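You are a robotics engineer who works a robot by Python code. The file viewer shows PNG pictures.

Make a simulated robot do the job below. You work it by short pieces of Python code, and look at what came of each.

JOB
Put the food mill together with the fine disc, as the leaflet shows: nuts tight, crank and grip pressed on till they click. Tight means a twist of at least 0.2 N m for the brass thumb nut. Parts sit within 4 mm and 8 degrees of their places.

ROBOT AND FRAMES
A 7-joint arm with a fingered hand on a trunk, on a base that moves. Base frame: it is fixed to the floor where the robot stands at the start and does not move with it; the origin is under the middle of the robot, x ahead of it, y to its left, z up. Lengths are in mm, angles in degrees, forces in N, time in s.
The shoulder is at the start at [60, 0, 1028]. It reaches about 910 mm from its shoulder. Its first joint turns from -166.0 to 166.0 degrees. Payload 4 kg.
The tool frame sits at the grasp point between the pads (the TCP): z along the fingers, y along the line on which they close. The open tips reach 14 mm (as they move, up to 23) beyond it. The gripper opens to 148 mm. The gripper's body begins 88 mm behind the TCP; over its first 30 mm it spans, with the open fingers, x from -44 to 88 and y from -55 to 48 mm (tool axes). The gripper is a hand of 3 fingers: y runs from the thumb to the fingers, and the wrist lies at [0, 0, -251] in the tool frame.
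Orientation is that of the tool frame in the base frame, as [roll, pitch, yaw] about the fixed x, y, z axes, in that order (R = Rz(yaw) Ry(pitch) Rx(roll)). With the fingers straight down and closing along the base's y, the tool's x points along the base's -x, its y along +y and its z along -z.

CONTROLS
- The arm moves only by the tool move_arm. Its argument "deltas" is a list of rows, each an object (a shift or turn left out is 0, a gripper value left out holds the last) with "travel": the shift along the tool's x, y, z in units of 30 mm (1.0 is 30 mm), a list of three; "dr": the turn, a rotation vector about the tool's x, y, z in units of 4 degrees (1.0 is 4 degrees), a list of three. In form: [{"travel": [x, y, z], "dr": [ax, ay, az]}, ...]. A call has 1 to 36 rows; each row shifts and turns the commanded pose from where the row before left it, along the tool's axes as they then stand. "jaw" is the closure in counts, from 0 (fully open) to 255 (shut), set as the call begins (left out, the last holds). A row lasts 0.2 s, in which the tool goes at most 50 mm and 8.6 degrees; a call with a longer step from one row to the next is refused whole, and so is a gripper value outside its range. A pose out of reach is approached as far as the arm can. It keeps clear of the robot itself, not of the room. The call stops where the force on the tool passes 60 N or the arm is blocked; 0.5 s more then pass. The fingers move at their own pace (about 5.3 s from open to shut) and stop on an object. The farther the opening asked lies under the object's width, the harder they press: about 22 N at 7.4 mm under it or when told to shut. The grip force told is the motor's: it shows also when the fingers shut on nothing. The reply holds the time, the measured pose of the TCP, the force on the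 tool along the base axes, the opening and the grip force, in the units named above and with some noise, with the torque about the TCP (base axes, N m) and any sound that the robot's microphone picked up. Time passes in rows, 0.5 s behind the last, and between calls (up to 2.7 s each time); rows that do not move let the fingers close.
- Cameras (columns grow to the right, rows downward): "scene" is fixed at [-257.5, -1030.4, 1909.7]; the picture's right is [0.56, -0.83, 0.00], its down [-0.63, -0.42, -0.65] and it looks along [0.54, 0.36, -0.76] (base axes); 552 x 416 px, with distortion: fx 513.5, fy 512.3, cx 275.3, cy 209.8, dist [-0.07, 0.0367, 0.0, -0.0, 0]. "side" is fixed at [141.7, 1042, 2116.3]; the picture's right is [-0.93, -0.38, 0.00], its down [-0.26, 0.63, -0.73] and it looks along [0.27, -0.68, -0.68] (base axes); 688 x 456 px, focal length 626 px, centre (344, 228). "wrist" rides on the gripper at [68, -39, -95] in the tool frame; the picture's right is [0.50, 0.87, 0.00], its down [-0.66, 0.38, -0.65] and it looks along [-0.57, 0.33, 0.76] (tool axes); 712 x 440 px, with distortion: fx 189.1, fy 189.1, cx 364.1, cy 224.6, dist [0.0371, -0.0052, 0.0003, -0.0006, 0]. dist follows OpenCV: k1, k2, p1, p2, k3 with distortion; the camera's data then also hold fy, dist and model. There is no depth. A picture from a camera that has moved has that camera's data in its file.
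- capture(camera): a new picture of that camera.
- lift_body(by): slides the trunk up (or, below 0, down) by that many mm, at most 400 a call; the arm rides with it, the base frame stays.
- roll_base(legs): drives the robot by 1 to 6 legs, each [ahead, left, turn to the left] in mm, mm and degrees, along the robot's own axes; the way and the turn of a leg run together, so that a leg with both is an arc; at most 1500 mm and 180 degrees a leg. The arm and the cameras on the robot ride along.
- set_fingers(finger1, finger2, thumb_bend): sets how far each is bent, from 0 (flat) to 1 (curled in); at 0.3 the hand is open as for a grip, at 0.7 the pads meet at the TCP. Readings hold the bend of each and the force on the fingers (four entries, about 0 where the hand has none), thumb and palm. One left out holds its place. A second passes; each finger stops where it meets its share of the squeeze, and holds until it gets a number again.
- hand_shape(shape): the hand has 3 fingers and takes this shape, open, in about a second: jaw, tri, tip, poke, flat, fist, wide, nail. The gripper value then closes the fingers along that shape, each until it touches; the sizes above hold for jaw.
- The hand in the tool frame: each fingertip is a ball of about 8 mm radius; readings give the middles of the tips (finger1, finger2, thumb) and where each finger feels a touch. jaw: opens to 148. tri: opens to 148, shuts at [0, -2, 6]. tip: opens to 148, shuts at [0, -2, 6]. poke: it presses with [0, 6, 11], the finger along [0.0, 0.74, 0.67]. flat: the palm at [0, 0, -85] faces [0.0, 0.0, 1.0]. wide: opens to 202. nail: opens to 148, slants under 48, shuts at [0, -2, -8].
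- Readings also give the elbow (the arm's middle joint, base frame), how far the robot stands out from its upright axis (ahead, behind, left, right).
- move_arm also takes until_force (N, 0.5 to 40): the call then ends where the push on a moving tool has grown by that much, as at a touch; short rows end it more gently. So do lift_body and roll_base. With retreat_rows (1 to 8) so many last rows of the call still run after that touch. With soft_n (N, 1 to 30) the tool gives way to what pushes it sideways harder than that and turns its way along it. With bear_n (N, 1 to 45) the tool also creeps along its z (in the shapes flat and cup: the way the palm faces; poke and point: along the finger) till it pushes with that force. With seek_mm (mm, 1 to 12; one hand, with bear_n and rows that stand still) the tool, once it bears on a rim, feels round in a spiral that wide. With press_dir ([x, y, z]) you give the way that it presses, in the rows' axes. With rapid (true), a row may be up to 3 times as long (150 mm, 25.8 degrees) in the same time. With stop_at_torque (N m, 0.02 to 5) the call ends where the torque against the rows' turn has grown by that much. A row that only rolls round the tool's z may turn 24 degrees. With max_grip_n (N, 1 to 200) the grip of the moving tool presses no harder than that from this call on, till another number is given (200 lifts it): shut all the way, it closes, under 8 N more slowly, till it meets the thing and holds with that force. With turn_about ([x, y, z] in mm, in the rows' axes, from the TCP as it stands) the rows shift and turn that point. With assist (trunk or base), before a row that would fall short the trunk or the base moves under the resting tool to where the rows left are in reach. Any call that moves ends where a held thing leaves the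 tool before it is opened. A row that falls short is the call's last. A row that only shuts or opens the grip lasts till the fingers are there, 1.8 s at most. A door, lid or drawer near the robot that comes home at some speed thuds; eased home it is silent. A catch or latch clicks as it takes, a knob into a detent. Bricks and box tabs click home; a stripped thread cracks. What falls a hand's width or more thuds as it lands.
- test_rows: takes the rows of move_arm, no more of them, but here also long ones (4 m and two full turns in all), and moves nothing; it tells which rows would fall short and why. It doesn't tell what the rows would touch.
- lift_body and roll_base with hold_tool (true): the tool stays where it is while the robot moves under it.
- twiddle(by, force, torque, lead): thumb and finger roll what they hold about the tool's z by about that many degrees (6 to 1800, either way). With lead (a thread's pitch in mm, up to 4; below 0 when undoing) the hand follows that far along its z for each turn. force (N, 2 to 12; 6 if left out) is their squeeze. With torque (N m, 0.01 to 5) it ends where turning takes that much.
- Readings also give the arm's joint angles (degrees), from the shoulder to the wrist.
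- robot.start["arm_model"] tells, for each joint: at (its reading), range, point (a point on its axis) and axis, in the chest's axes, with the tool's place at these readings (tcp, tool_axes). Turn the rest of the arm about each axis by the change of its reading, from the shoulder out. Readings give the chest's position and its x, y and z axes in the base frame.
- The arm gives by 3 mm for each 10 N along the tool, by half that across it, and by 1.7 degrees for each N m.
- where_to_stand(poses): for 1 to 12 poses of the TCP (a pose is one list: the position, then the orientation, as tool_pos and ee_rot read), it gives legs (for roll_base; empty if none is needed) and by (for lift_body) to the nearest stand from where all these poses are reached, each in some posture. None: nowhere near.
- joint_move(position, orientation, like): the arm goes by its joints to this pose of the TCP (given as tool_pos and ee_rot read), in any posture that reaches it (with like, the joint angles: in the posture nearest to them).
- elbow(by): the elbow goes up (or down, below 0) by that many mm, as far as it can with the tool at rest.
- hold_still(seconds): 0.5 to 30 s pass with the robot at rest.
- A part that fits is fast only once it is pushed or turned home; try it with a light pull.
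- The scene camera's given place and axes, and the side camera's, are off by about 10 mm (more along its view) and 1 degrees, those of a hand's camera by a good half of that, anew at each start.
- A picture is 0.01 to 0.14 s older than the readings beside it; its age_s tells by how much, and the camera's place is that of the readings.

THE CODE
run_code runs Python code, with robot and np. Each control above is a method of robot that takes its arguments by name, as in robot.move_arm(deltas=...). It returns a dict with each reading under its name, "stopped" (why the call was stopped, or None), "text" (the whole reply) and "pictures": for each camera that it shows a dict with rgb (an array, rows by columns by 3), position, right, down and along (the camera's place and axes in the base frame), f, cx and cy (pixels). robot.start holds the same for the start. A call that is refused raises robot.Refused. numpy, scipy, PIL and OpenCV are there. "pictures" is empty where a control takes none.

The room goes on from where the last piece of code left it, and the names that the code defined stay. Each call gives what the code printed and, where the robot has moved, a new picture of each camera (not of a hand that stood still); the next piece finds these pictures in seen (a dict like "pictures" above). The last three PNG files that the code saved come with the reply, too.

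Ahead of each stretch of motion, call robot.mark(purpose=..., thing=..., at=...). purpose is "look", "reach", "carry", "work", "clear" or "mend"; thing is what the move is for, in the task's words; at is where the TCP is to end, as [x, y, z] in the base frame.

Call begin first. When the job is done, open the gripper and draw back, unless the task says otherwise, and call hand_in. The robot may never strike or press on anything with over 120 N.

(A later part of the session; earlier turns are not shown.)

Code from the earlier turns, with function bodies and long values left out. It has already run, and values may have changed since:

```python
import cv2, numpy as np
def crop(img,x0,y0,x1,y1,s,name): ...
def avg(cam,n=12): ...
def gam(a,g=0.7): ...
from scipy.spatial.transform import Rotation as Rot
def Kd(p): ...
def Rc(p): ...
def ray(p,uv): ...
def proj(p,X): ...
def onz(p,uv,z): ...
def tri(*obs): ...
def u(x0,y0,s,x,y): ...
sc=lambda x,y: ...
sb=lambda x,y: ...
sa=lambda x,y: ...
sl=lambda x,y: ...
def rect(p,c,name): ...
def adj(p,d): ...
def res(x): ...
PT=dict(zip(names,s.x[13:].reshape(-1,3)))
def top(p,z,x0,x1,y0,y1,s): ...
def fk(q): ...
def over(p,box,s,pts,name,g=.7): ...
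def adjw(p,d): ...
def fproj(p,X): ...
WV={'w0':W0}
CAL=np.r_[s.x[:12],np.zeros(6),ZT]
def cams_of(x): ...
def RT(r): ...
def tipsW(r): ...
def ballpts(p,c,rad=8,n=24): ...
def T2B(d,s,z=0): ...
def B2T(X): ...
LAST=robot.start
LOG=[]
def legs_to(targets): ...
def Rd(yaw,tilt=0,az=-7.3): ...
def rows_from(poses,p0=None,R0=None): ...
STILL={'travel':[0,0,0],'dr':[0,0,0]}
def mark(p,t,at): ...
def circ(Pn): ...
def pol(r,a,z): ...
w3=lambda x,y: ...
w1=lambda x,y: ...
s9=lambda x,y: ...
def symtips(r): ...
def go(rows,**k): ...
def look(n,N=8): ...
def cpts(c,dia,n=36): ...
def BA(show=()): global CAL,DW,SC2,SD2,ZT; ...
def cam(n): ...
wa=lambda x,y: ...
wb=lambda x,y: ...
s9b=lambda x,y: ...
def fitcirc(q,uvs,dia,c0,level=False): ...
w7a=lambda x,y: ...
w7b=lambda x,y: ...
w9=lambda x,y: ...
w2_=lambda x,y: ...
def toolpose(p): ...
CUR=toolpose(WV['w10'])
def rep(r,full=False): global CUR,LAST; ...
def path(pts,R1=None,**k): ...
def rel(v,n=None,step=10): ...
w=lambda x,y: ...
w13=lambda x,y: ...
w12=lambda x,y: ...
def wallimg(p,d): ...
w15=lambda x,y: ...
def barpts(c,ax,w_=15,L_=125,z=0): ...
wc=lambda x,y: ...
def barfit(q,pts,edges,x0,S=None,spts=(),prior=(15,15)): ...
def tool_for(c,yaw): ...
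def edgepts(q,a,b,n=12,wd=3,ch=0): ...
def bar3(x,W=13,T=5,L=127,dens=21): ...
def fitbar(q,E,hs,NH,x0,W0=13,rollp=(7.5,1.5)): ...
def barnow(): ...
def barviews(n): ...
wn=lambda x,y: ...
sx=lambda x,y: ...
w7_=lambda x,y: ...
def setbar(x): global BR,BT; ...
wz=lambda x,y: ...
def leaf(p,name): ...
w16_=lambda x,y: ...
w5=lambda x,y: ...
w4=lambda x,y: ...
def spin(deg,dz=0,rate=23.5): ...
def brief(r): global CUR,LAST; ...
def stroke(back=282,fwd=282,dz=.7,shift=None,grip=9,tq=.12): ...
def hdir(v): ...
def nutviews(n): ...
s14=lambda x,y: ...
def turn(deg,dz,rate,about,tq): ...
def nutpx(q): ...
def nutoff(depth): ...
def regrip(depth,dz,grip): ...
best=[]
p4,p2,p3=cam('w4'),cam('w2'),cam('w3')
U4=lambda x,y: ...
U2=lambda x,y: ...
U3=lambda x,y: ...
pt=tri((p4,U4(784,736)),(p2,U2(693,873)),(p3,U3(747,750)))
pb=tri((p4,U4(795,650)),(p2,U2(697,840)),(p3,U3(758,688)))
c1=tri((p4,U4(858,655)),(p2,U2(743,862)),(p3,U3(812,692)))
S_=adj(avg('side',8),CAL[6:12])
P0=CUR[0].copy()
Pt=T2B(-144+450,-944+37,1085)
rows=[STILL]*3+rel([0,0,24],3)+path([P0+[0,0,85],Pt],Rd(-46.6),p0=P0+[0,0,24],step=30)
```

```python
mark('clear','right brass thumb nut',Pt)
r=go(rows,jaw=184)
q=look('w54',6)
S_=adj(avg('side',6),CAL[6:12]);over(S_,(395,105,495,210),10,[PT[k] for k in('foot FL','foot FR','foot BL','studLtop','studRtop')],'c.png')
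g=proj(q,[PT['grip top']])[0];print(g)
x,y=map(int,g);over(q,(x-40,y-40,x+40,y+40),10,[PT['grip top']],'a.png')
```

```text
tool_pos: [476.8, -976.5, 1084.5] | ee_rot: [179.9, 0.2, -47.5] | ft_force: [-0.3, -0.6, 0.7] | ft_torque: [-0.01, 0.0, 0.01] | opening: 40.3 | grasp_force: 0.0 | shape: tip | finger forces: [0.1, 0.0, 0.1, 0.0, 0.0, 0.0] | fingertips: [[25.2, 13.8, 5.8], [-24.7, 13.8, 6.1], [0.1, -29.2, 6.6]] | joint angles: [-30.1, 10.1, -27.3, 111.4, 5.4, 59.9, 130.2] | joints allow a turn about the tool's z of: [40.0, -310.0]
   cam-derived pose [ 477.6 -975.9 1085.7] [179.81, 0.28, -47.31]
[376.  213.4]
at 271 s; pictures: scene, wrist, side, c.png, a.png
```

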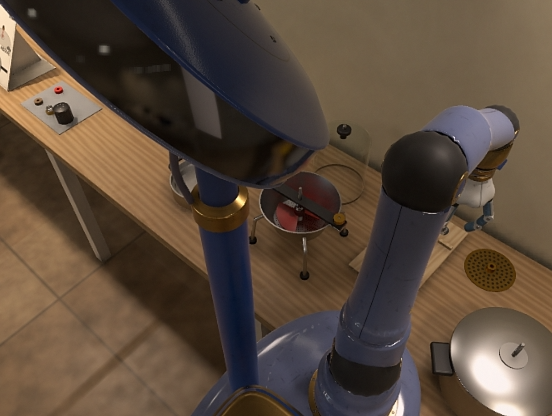

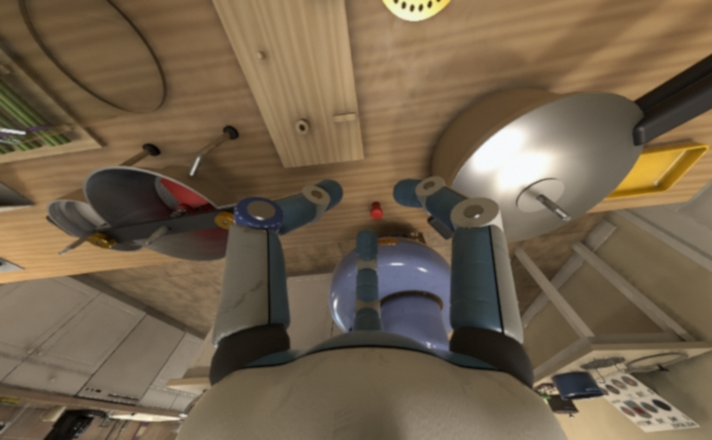

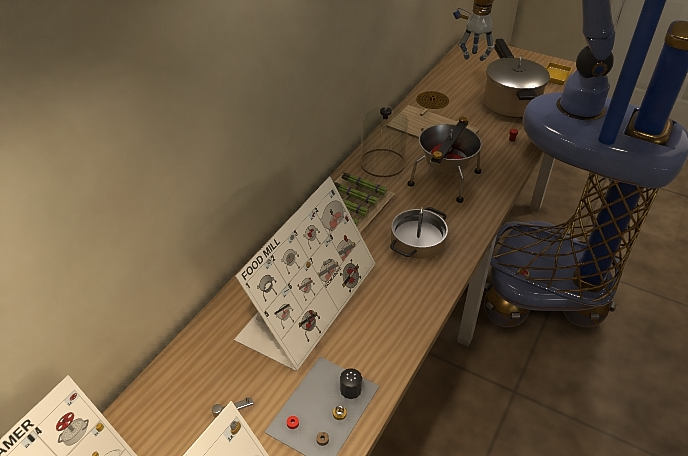

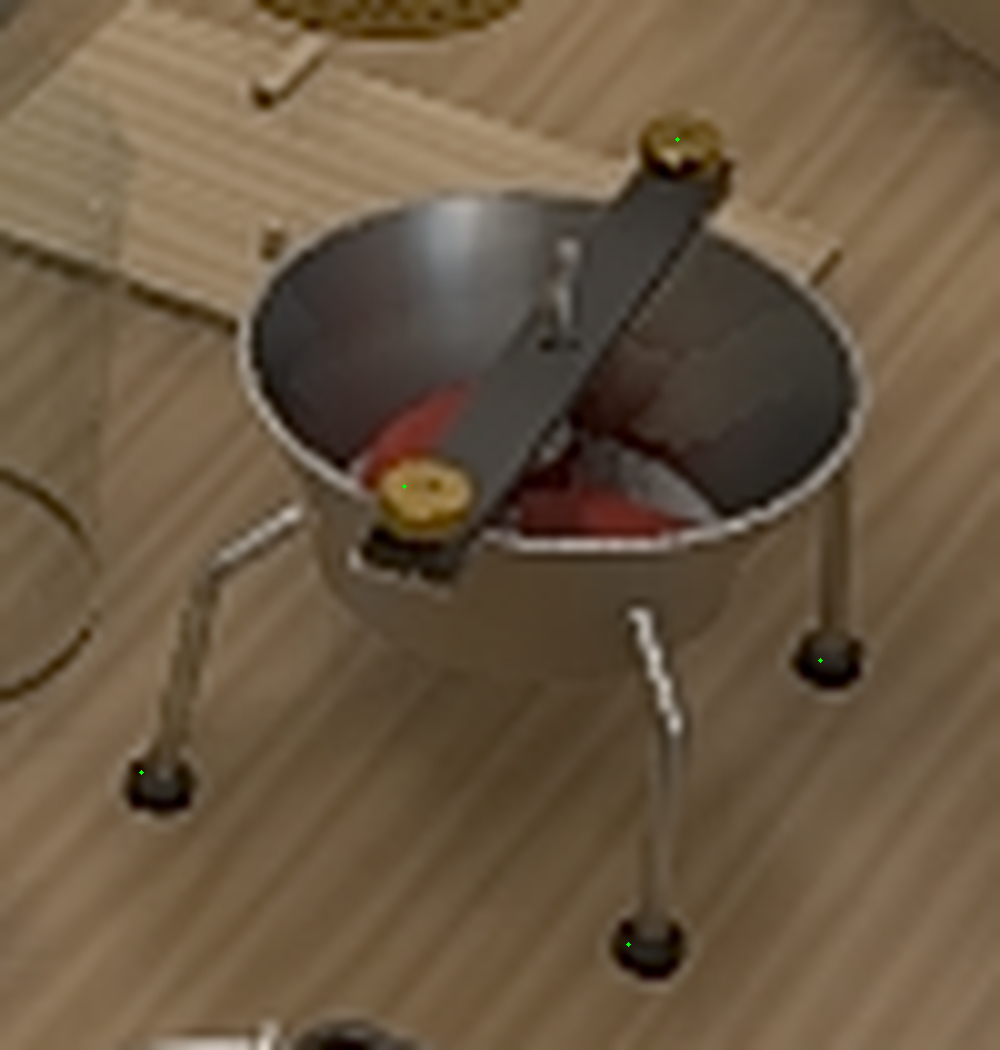

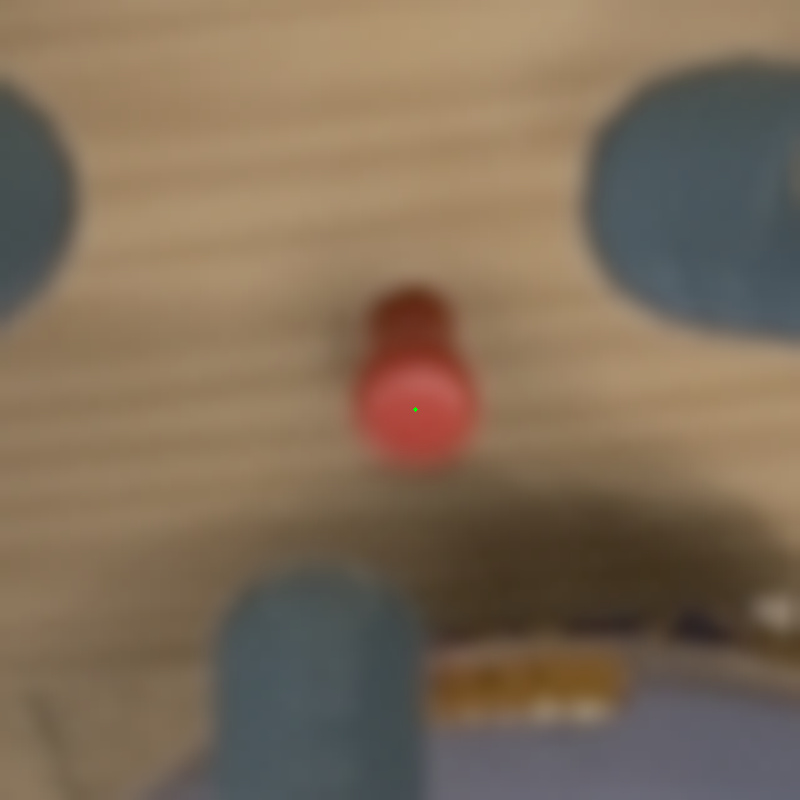

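```python
prev=None
for l in LOG:
    b=l.get('robot x, y, heading')
    if b and (prev is None or np.linalg.norm(np.array(b[:2])-prev[:2])>5):
        print(l['clock'],b,B2T([b[0],b[1],0]),B2T(l['tool_pos']),l['stopped']);prev=np.array(b)
print(B2T(CUR[0]))
Sc=adj(avg('scene',8),CAL[:6]);Sd=adj(avg('side',8),CAL[6:12])
st=np.array([454.5,-630,993.6])
over(Sc,(280,170,320,210),20,[st],'a.png');over(Sd,(435,115,475,155),20,[st],'b.png')
print(proj(q,[st]));over(q,(125,210,185,270),14,[st],'c.png')
```

```text
1.9 [0.9, -0.3, 0.2] [-293.7   -0.2    0. ] [-413.6 -230.4 1273.4] None
5.6 [101.2, 476.1, -7.5] [-254.7  485.1    0. ] [-398.2  268.7 1274.3] None
25.9 [-44.1, -558.8, -7.8] [-267.3 -559.9    0. ] [ 241.9 -565.2 1068.7] None
52.5 [29.7, -955.9, -7.7] [-143.7 -944.4    0. ] [ 367.3 -948.5 1028.5] None
[ 303.1 -907.3 1085.7]
[[146.4 242.9]]
at 271 s; pictures: a.png, b.png, c.png
```

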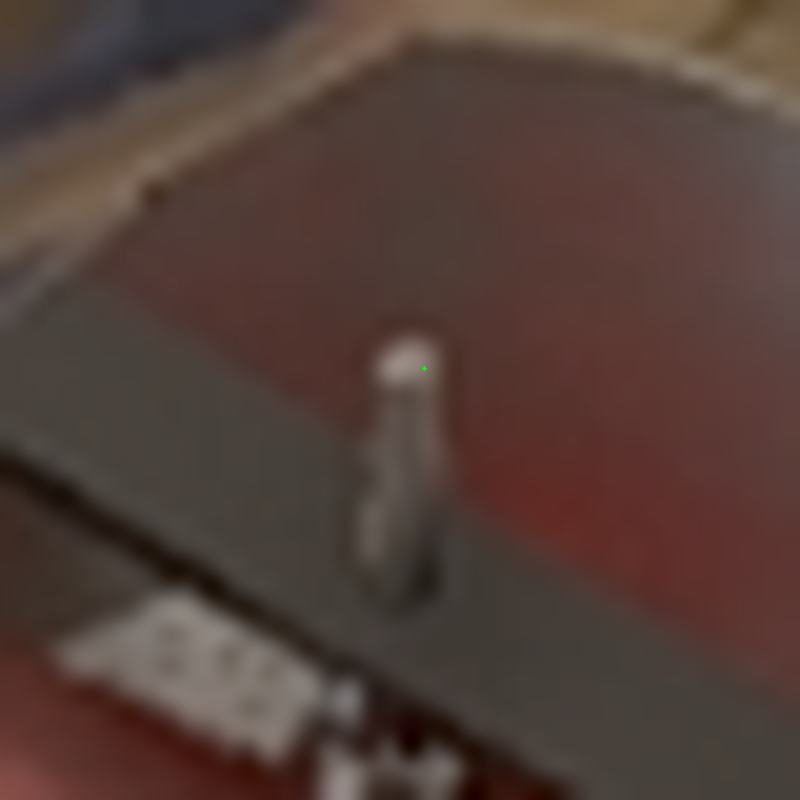

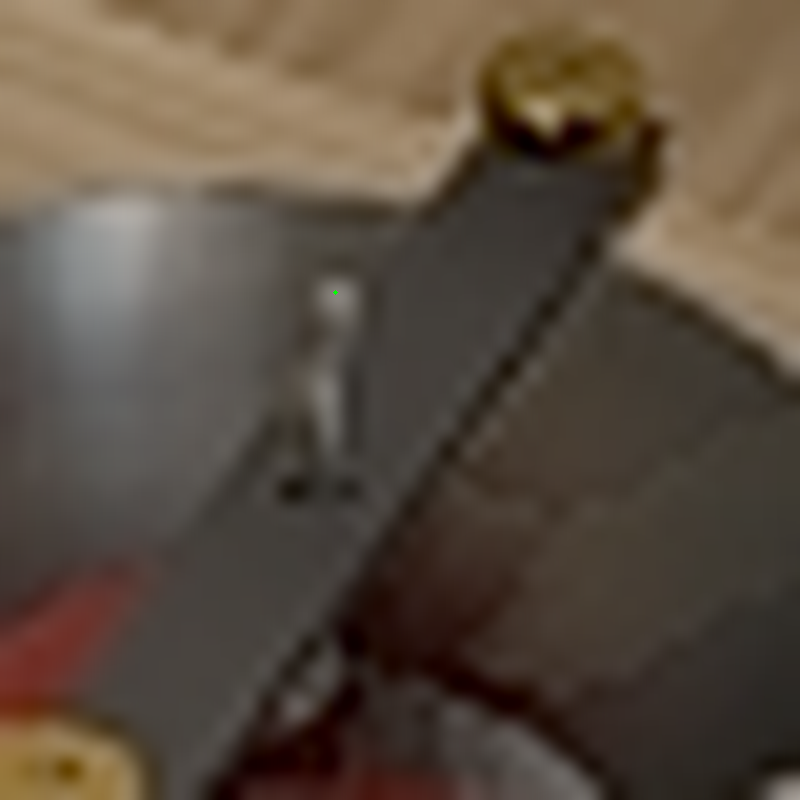

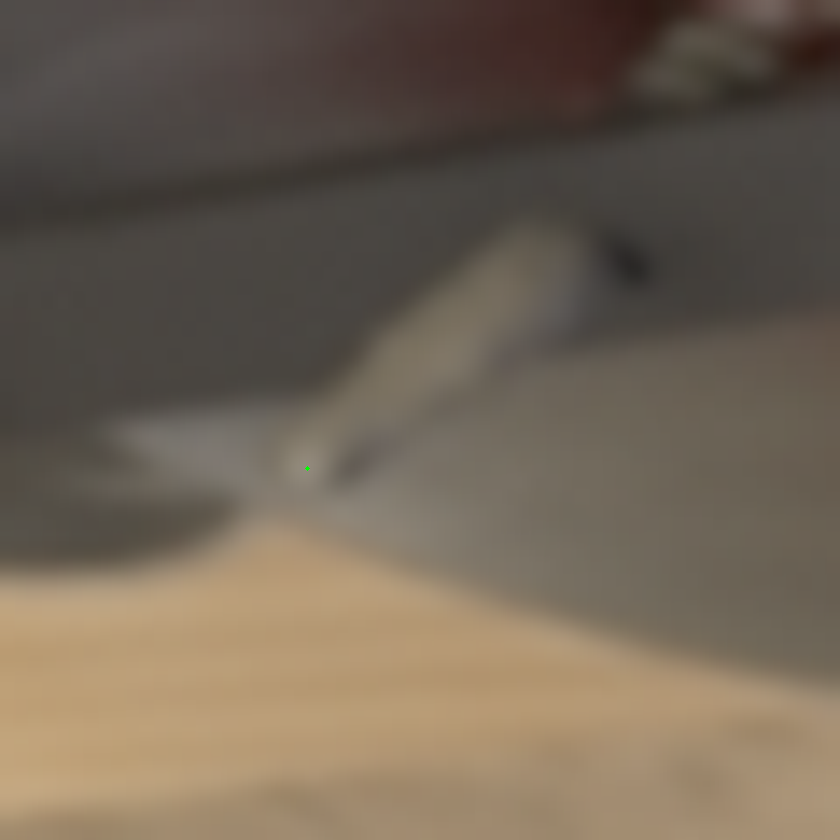

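```python
st3=tri((Sc,u(280,170,20,409,362)),(Sd,u(435,115,20,338,297)),(q,u(125,210,14,307,468)));print(st3);PT['st3']=st3[0]
mark('reach','crank',T2B(-266+447,450+37,1085))
r=rep(robot.roll_base(legs=legs_to([(T2B(-269,-915),-7.3),(T2B(-266,450),-7.3)])))
b=r['robot x, y, heading'];print(b,B2T([b[0],b[1],0]),B2T(CUR[0]))
q=look('w55',6);g=proj(q,[PT['crankhub']])[0];print(g)
x,y=map(int,g);y=max(y,40);over(q,(x-60,y-40,x+60,y+80),8,[PT['crankhub'],PT['crankpin']],'a.png')
```

```text
(array([ 454. , -628.5,  993.5]), [0.6, 0.4, 0.6])
tool_pos: [528.1, 432.6, 1084.1] | ee_rot: [179.9, 0.1, -46.6] | ft_force: [-0.5, -0.1, -0.4] | ft_torque: [0.0, -0.03, 0.01] | opening: 40.3 | grasp_force: 0.0 | shape: tip | finger forces: [0.0, 0.0, 0.0, 0.0, 0.0, 0.0] | fingertips: [[25.2, 13.8, 5.8], [-24.7, 13.8, 6.1], [0.1, -29.2, 6.6]] | joint angles: [-30.2, 10.0, -27.3, 111.5, 5.3, 59.8, 130.3]
   cam-derived pose [ 527.9  431.2 1084.2] [179.8, 0.07, -46.65]
[80.4, 451.2, -7.1] [-272.2  457.8    0. ] [ 174.3  494.8 1084.2]
[322.3 -48.2]
at 281 s; pictures: scene, wrist, side, a.png
```

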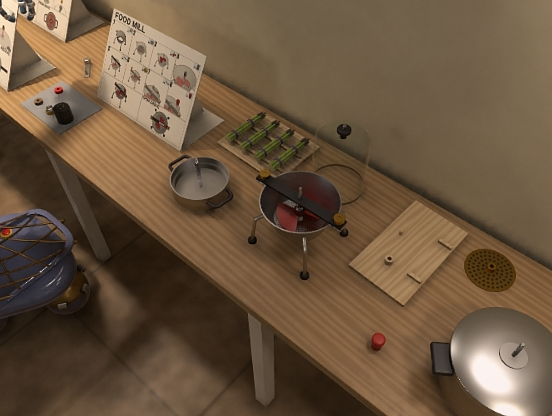

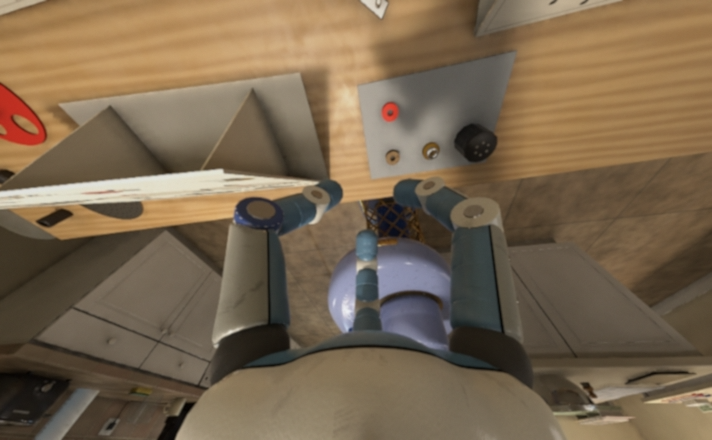

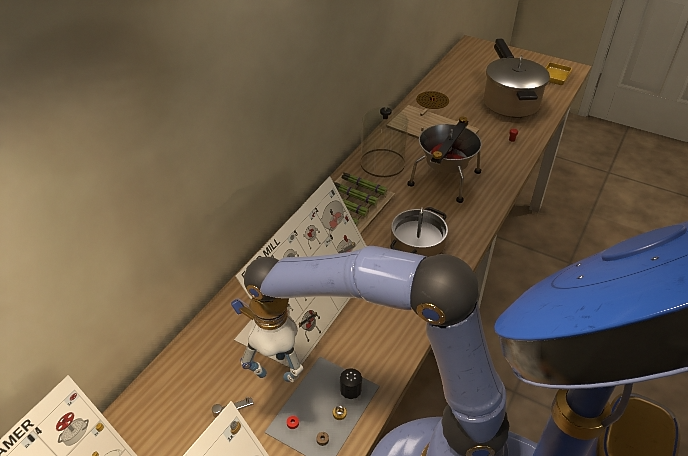

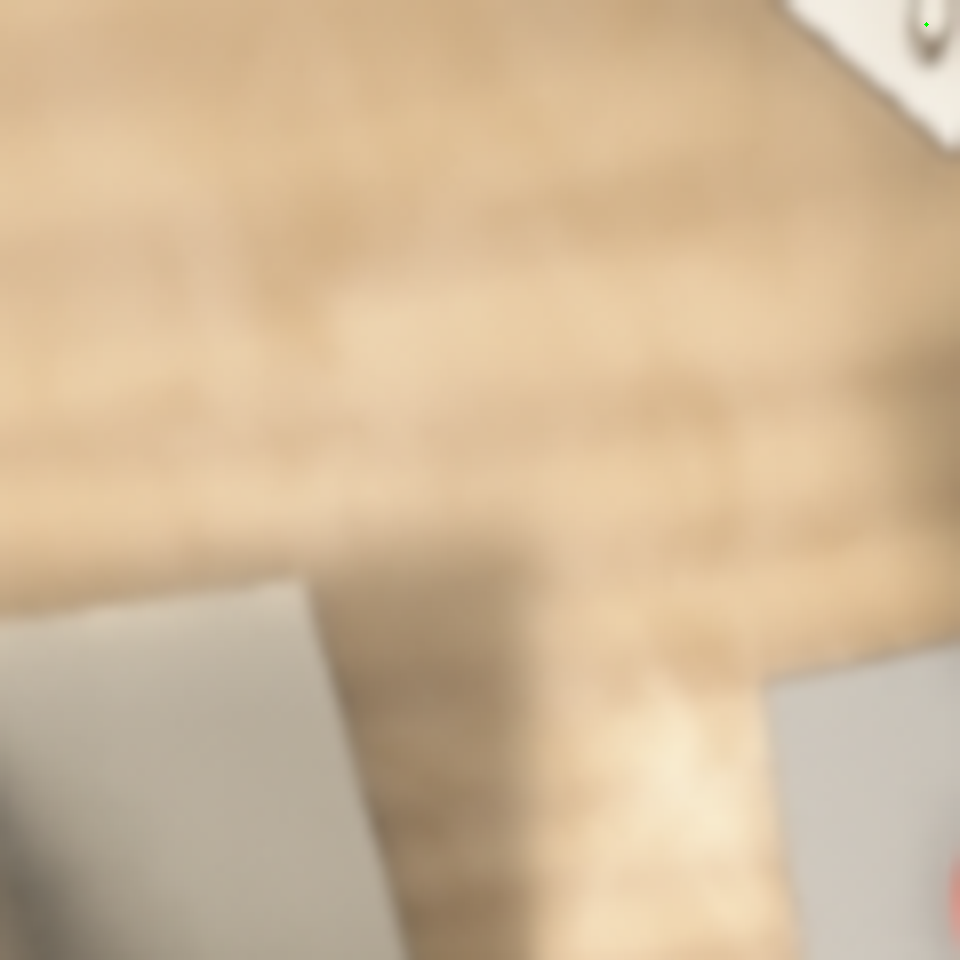

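```python
SC3=adj(avg('scene',10),CAL[:6]);SD3=adj(avg('side',10),CAL[6:12])
H=PT['crankhub']
mark('reach','crank',[H[0],H[1],819])
r=go(path([[H[0]-8,H[1],945],[H[0],H[1],850]],Rd(-46.6),step=36,blend=70))
q=look('w56',6)
over(q,(290,120,450,280),7,np.vstack([cpts(H,22.7),H,PT['crankpin'],[CUR[0][0],CUR[0][1],H[2]]]),'a.png')
over(SC3,(360,320,400,360),20,[PT['grip top']],'b.png');over(SD3,(493,115,533,155),20,[PT['grip top']],'c.png')
```

```text
tool_pos: [702.9, 431.7, 850.5] | ee_rot: [179.8, 0.1, -46.6] | ft_force: [0.1, -0.5, -0.7] | ft_torque: [-0.02, -0.03, 0.0] | opening: 40.3 | grasp_force: 0.0 | shape: tip | finger forces: [0.0, 0.1, 0.1, 0.0, 0.0, 0.0] | fingertips: [[25.2, 13.8, 5.8], [-24.7, 13.8, 6.1], [0.1, -29.2, 6.6]] | joint angles: [-17.4, 58.0, -18.9, 77.1, 21.4, 48.6, 122.2] | joints allow a turn about the tool's z of: [70.0, -340.0]
   cam-derived pose [702.8 430.5 851.1] [179.82, 0.07, -46.6]
at 284 s; pictures: scene, wrist, side, a.png, b.png, c.png
```

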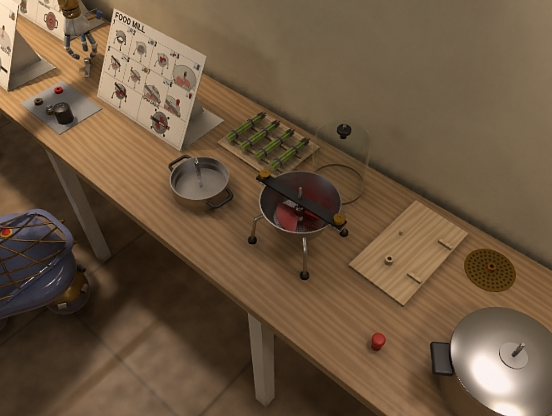

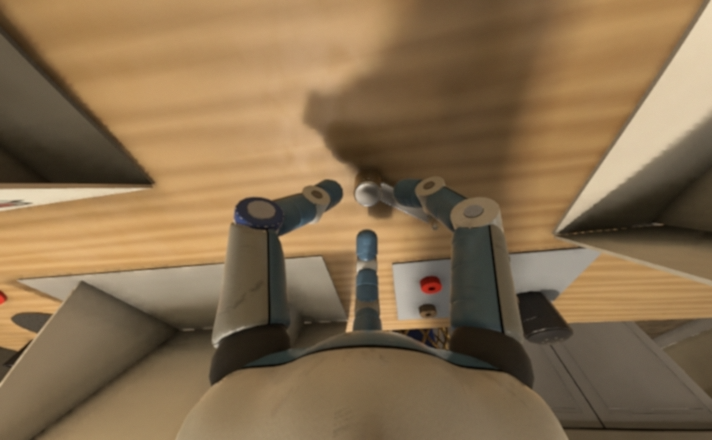

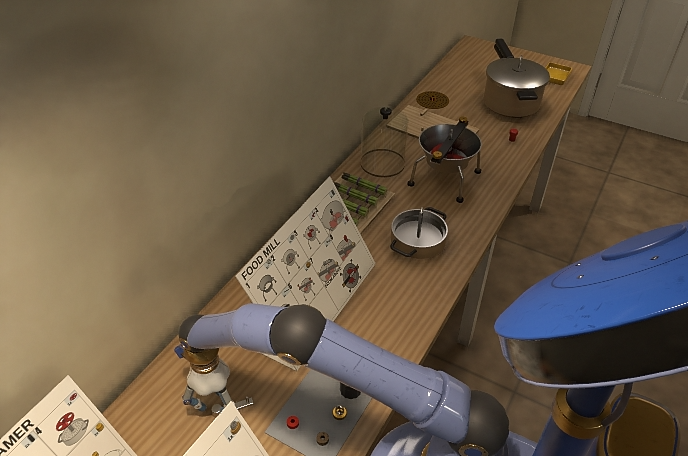

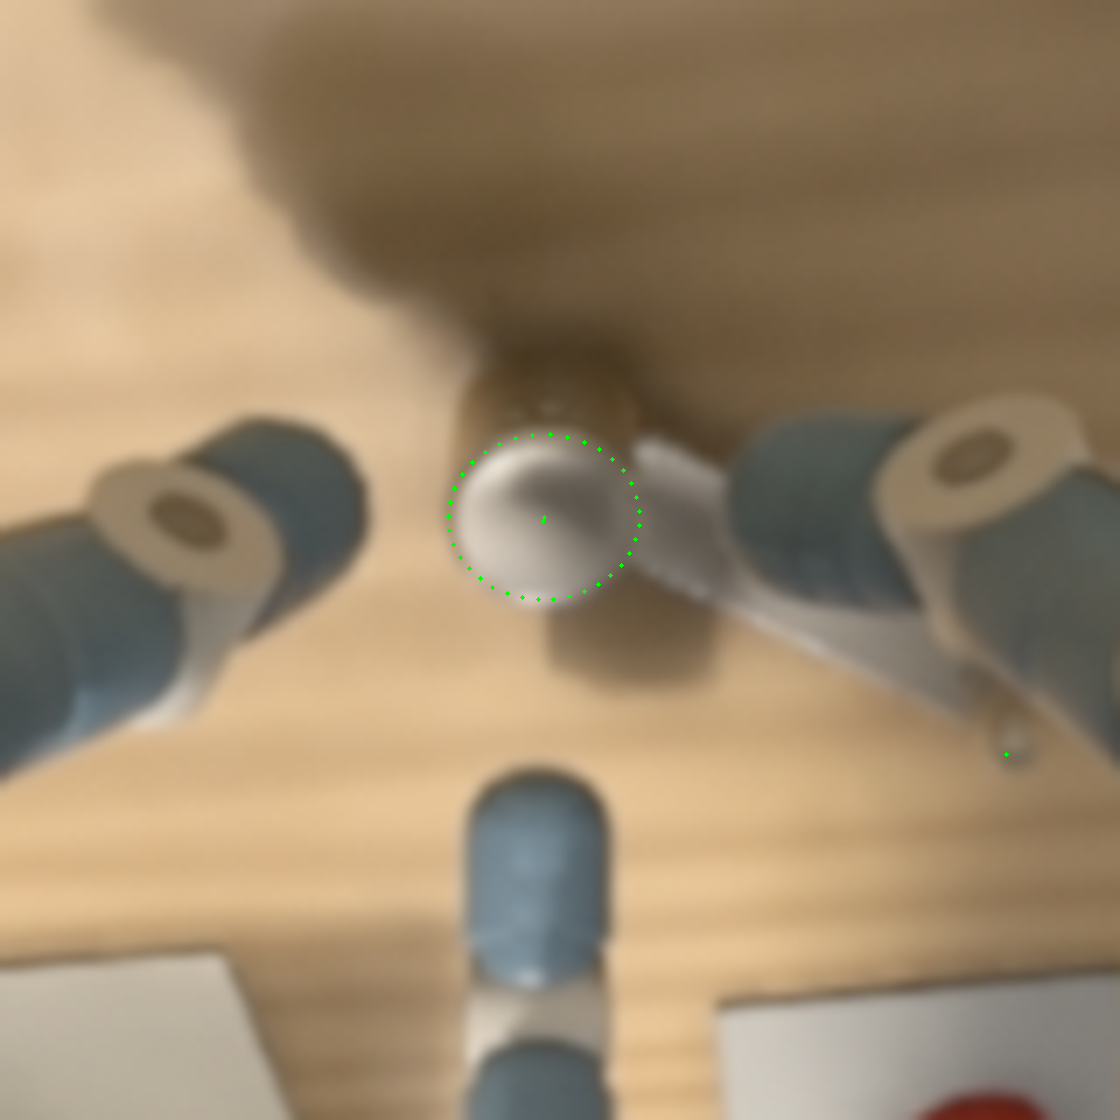

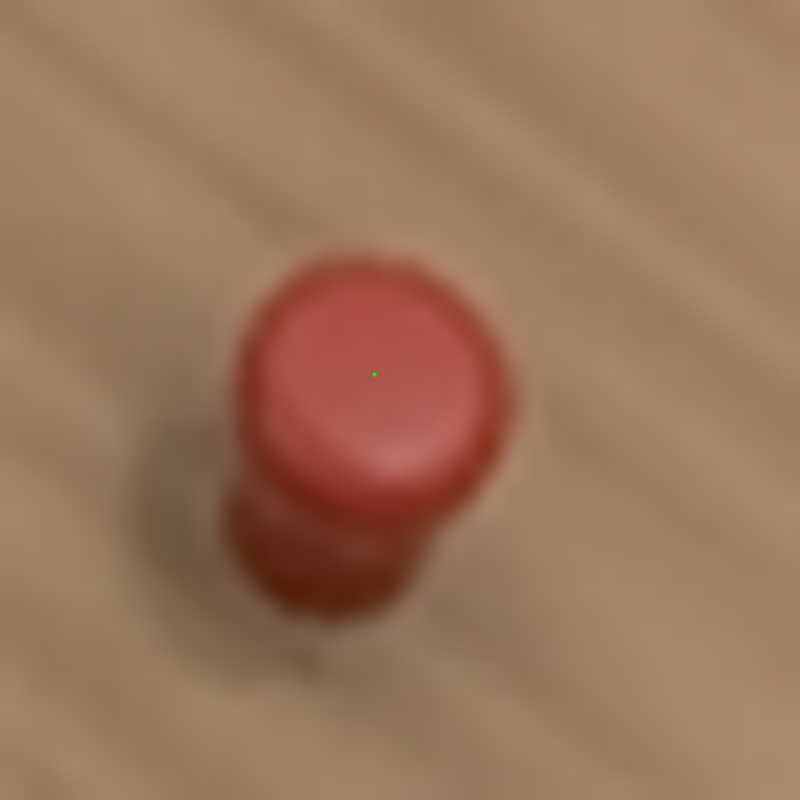

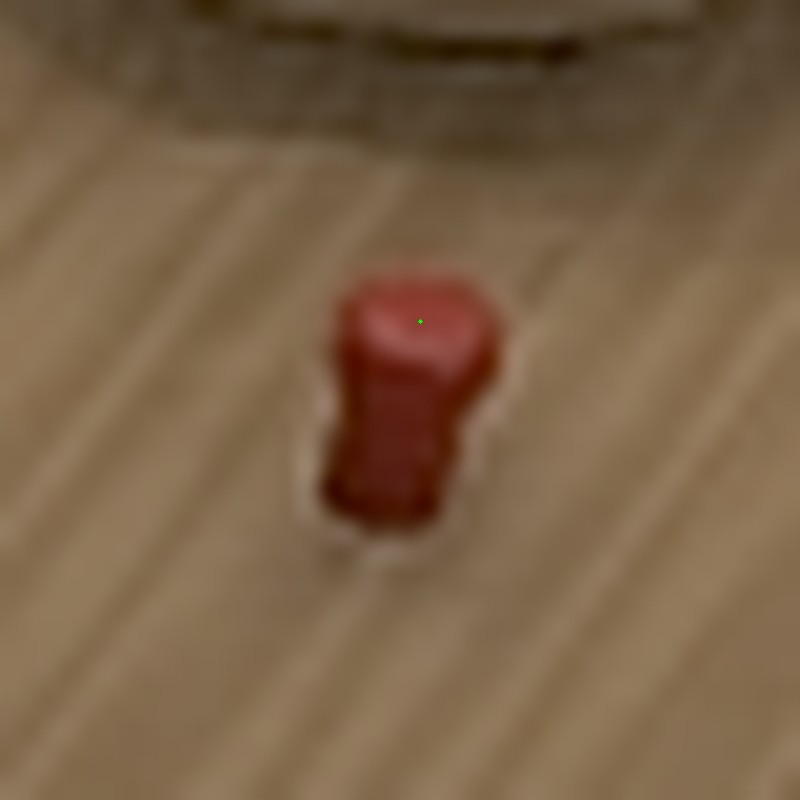

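```python
r=go(rel([0,0,818.8-850.8],4))
r=rep(robot.move_arm(deltas=[STILL]*7,jaw=255,max_grip_n=14))
q=look('w57',6)
over(q,(290,120,450,280),7,np.vstack([cpts([CUR[0][0],CUR[0][1],H[2]],22.7),H,PT['crankpin'],[CUR[0][0],CUR[0][1],H[2]]]),'a.png')
```

```text
tool_pos: [703.1, 432.2, 817.8] | ee_rot: [179.9, 0.1, -46.6] | ft_force: [0.7, -0.2, 0.2] | ft_torque: [0.01, 0.03, 0.02] | opening: 40.3 | grasp_force: 0.0 | shape: tip | finger forces: [0.0, 0.1, 0.0, 0.1, 0.0, 0.1] | fingertips: [[25.2, 13.8, 5.8], [-24.7, 13.8, 6.1], [0.1, -29.2, 6.6]] | joint angles: [-16.9, 61.6, -18.0, 76.2, 22.3, 45.8, 121.7] | joints allow a turn about the tool's z of: [70.0, -340.0]
   cam-derived pose [702.2 431.  819.3] [-179.99, 0.13, -46.56]
tool_pos: [703.4, 432.4, 817.7] | ee_rot: [179.9, 0.1, -46.6] | ft_force: [0.6, 0.6, -0.2] | mean force: [0.05, -0.08, 0.06] | ft_torque: [0.0, 0.02, 0.01] | opening: 18.0 | grasp_force: 10.0 | shape: tip | finger forces: [9.5, 9.1, 0.1, 0.0, 9.5, 0.1] | fingertips: [[14.4, 8.9, 6.6], [-15.8, 8.7, 4.6], [0.4, -16.2, 6.0]] | touch: [[10.4, 7.2, 5.9], [-9.8, 5.6, 4.6], [-0.2, -9.8, 6.4]] | joint angles: [-16.9, 61.6, -18.0, 76.1, 22.3, 45.8, 121.8] | joints allow a turn about the tool's z of: [70.0, -340.0]
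   cam-derived pose [702.6 431.3 819.1] [-179.97, 0.1, -46.55]
at 288 s; pictures: scene, wrist, side, a.png
```

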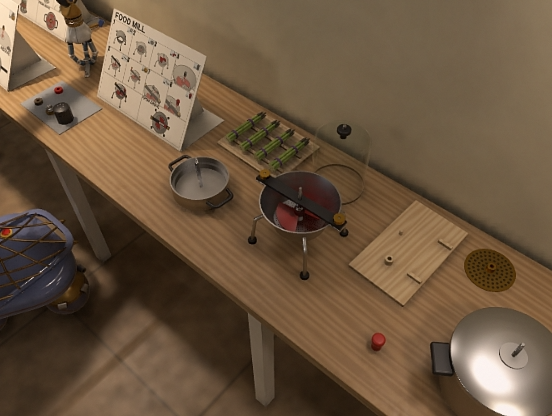

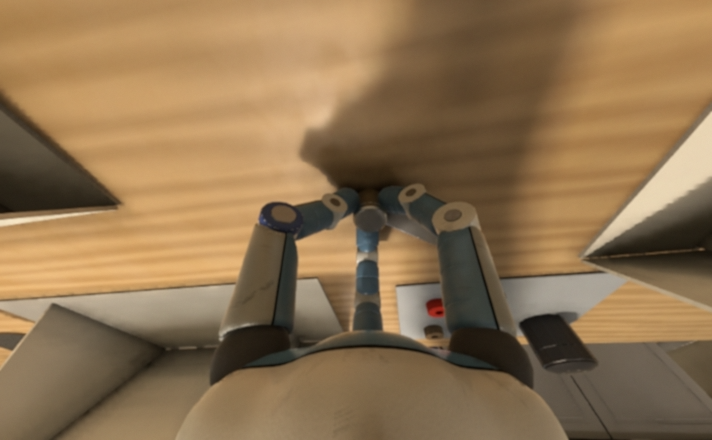

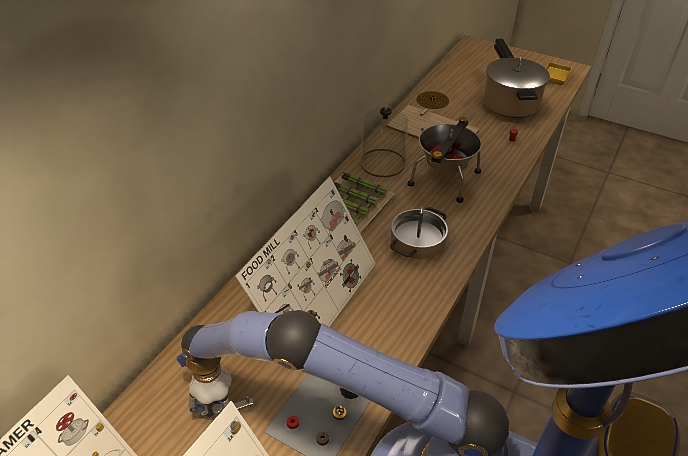

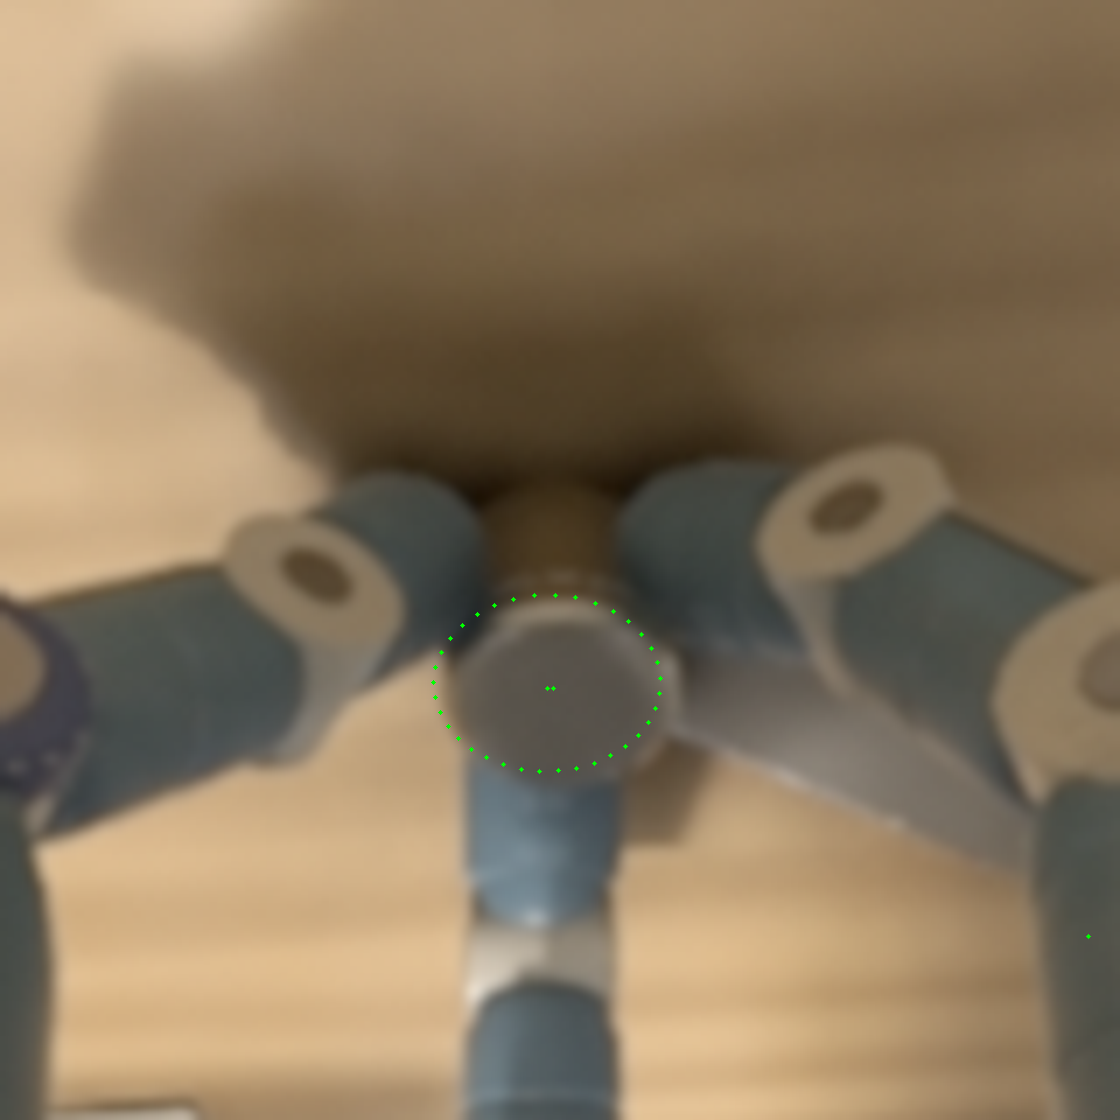

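```python
def t2w(X): return CUR[0]+np.array(X,float)@CUR[1].T
def w2t(X): return (np.array(X,float)-CUR[0])@CUR[1]
c=onz(q,wz(566,693),820.8);print(w2t(c))
def crankpts(c,az,R=np.eye(3)):
    # c: hub top centre
    a=np.linspace(0,2*np.pi,28,endpoint=False);P=[np.c_[11.3*np.cos(a),11.3*np.sin(a),0*a],np.c_[11.3*np.cos(a),11.3*np.sin(a),0*a-20]]
    t=np.linspace(8,82.5,16);P+=[np.c_[t,0*t+8.75,0*t-14],np.c_[t,0*t-8.75,0*t-14],[[72.6,0,-14],[72.6,0,1],[0,0,0]]]
    return c+np.vstack(P)@(R@Rot.from_euler('z',az,degrees=True).as_matrix()).T
over(q,(330,170,450,260),9,crankpts(c,-136.6),'a.png',.5)
over(q,(330,170,450,260),9,None,'b.png',.5)
S_=adj(avg('side',8),CAL[6:12]);over(S_,(185,380,265,430),12,[PT['crankhub'],PT['crankpin']],'c.png')
```

```text
[ 0.6  1.9 -1.7]
at 288 s; pictures: a.png, b.png, c.png
```

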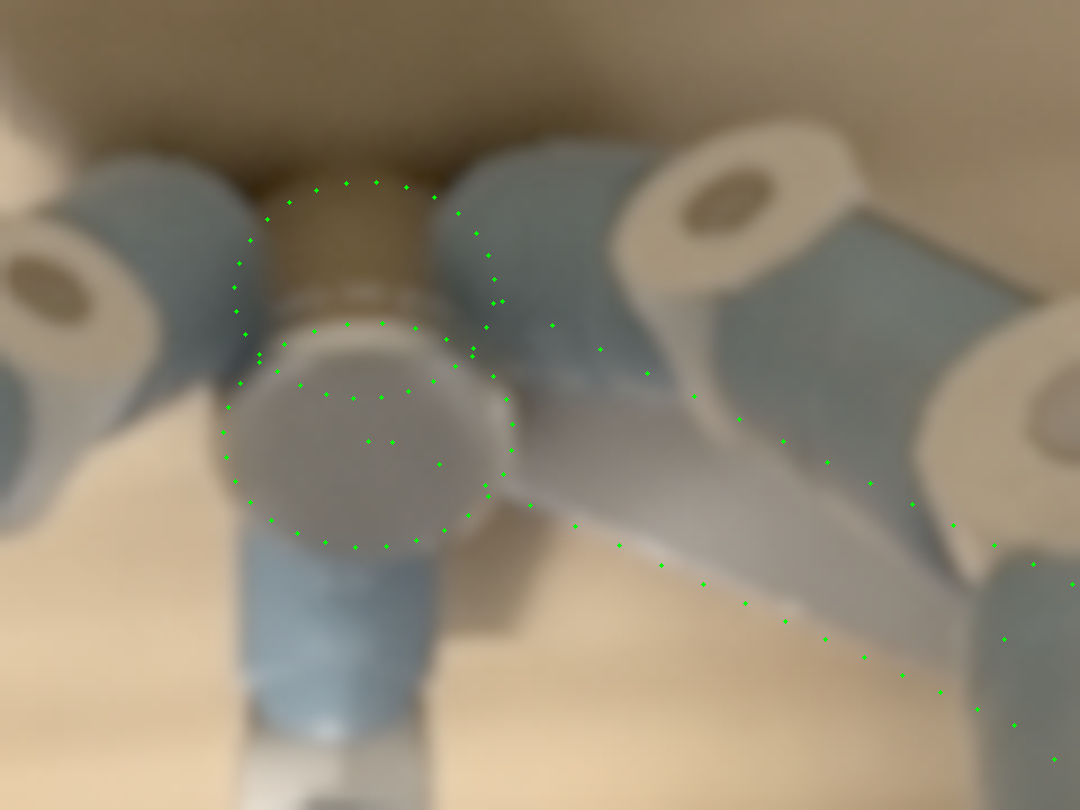

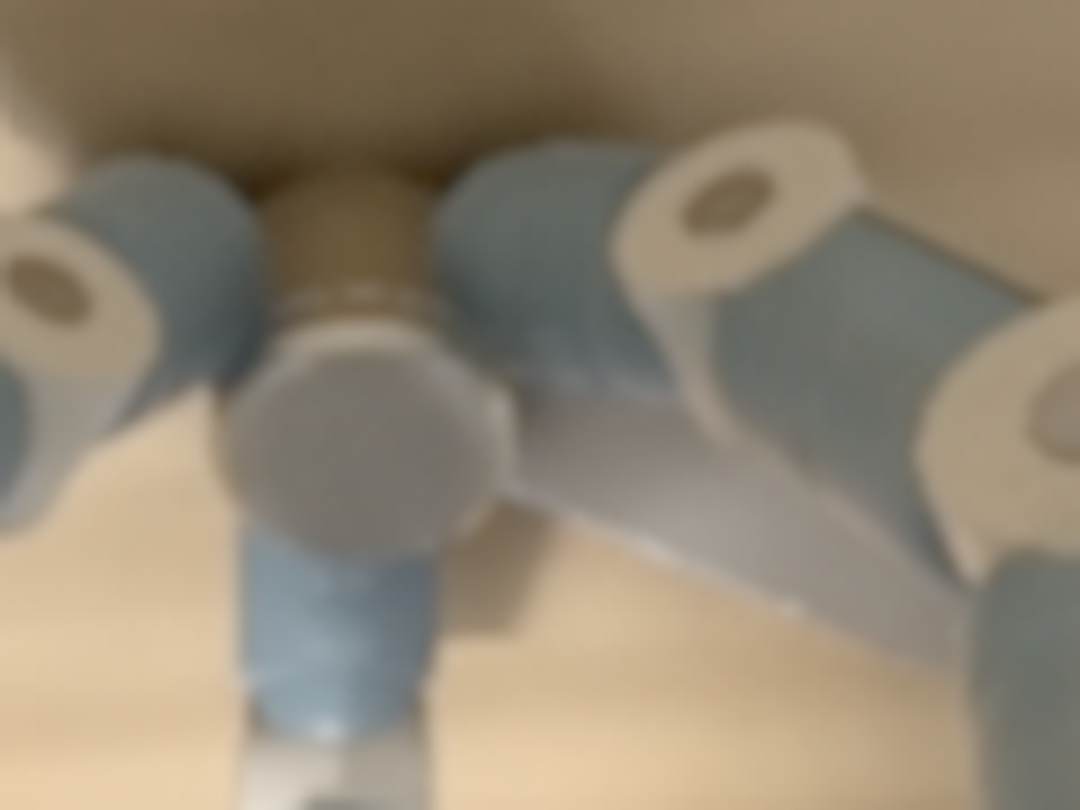

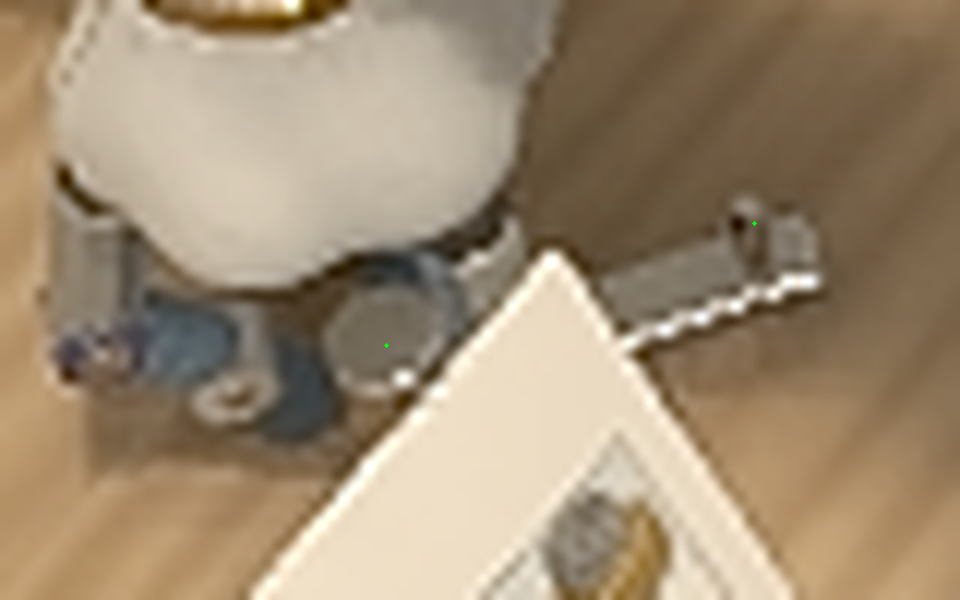

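```python
print(B2T(PT['st3']))
b=LAST['robot x, y, heading'];bt=B2T([b[0],b[1],0]);stT=B2T(PT['st3'])
Pc=T2B(bt[0]+(stT[0]+266),bt[1]+(stT[1]+562),1050)
mark('carry','crank',[PT['st3'][0],PT['st3'][1],1050])
P0=CUR[0].copy()
rows=rel([0,0,14],3)+path([P0+[-5,0,110],Pc],Rd(-6.5),p0=P0+[0,0,14],step=30,blend=60)
r=go(rows)
q=look('w58',6)
CK=np.array([0.3,1.5,-1.7])
yaw=Rot.from_matrix(CUR[1]).as_euler('xyz',degrees=True)[2]
over(q,(330,170,450,260),9,crankpts(t2w(CK),yaw-90),'a.png',.7)
S_=adj(avg('side',8),CAL[6:12]);x,y=map(int,proj(S_,[CUR[0]])[0]);over(S_,(x-30,y-45,x+60,y+25),12,crankpts(t2w(CK),yaw-90),'c.png')
```

```text
[ 235.6 -565.7  993.5]
tool_pos: [576.0, 384.3, 1049.4] | ee_rot: [179.8, -0.2, -6.5] | ft_force: [-0.5, 0.5, -1.5] | ft_torque: [0.03, 0.01, 0.05] | opening: 17.4 | grasp_force: 13.7 | shape: tip | finger forces: [13.2, 12.7, 0.1, 0.0, 13.0, 0.0] | fingertips: [[14.4, 8.9, 6.6], [-15.8, 8.7, 4.6], [0.2, -14.6, 6.1]] | touch: [[9.8, 7.2, 5.9], [-9.9, 7.5, 5.2], [-0.1, -9.5, 5.7]] | joint angles: [-13.7, 20.0, -17.1, 103.9, 6.7, 56.9, 83.4] | joints allow a turn about the tool's z of: [130.0, -310.0]
   cam-derived pose [ 576.2  383.9 1050.5] [179.8, -0.02, -6.61]
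at 291 s; pictures: scene, wrist, side, a.png, c.png
```

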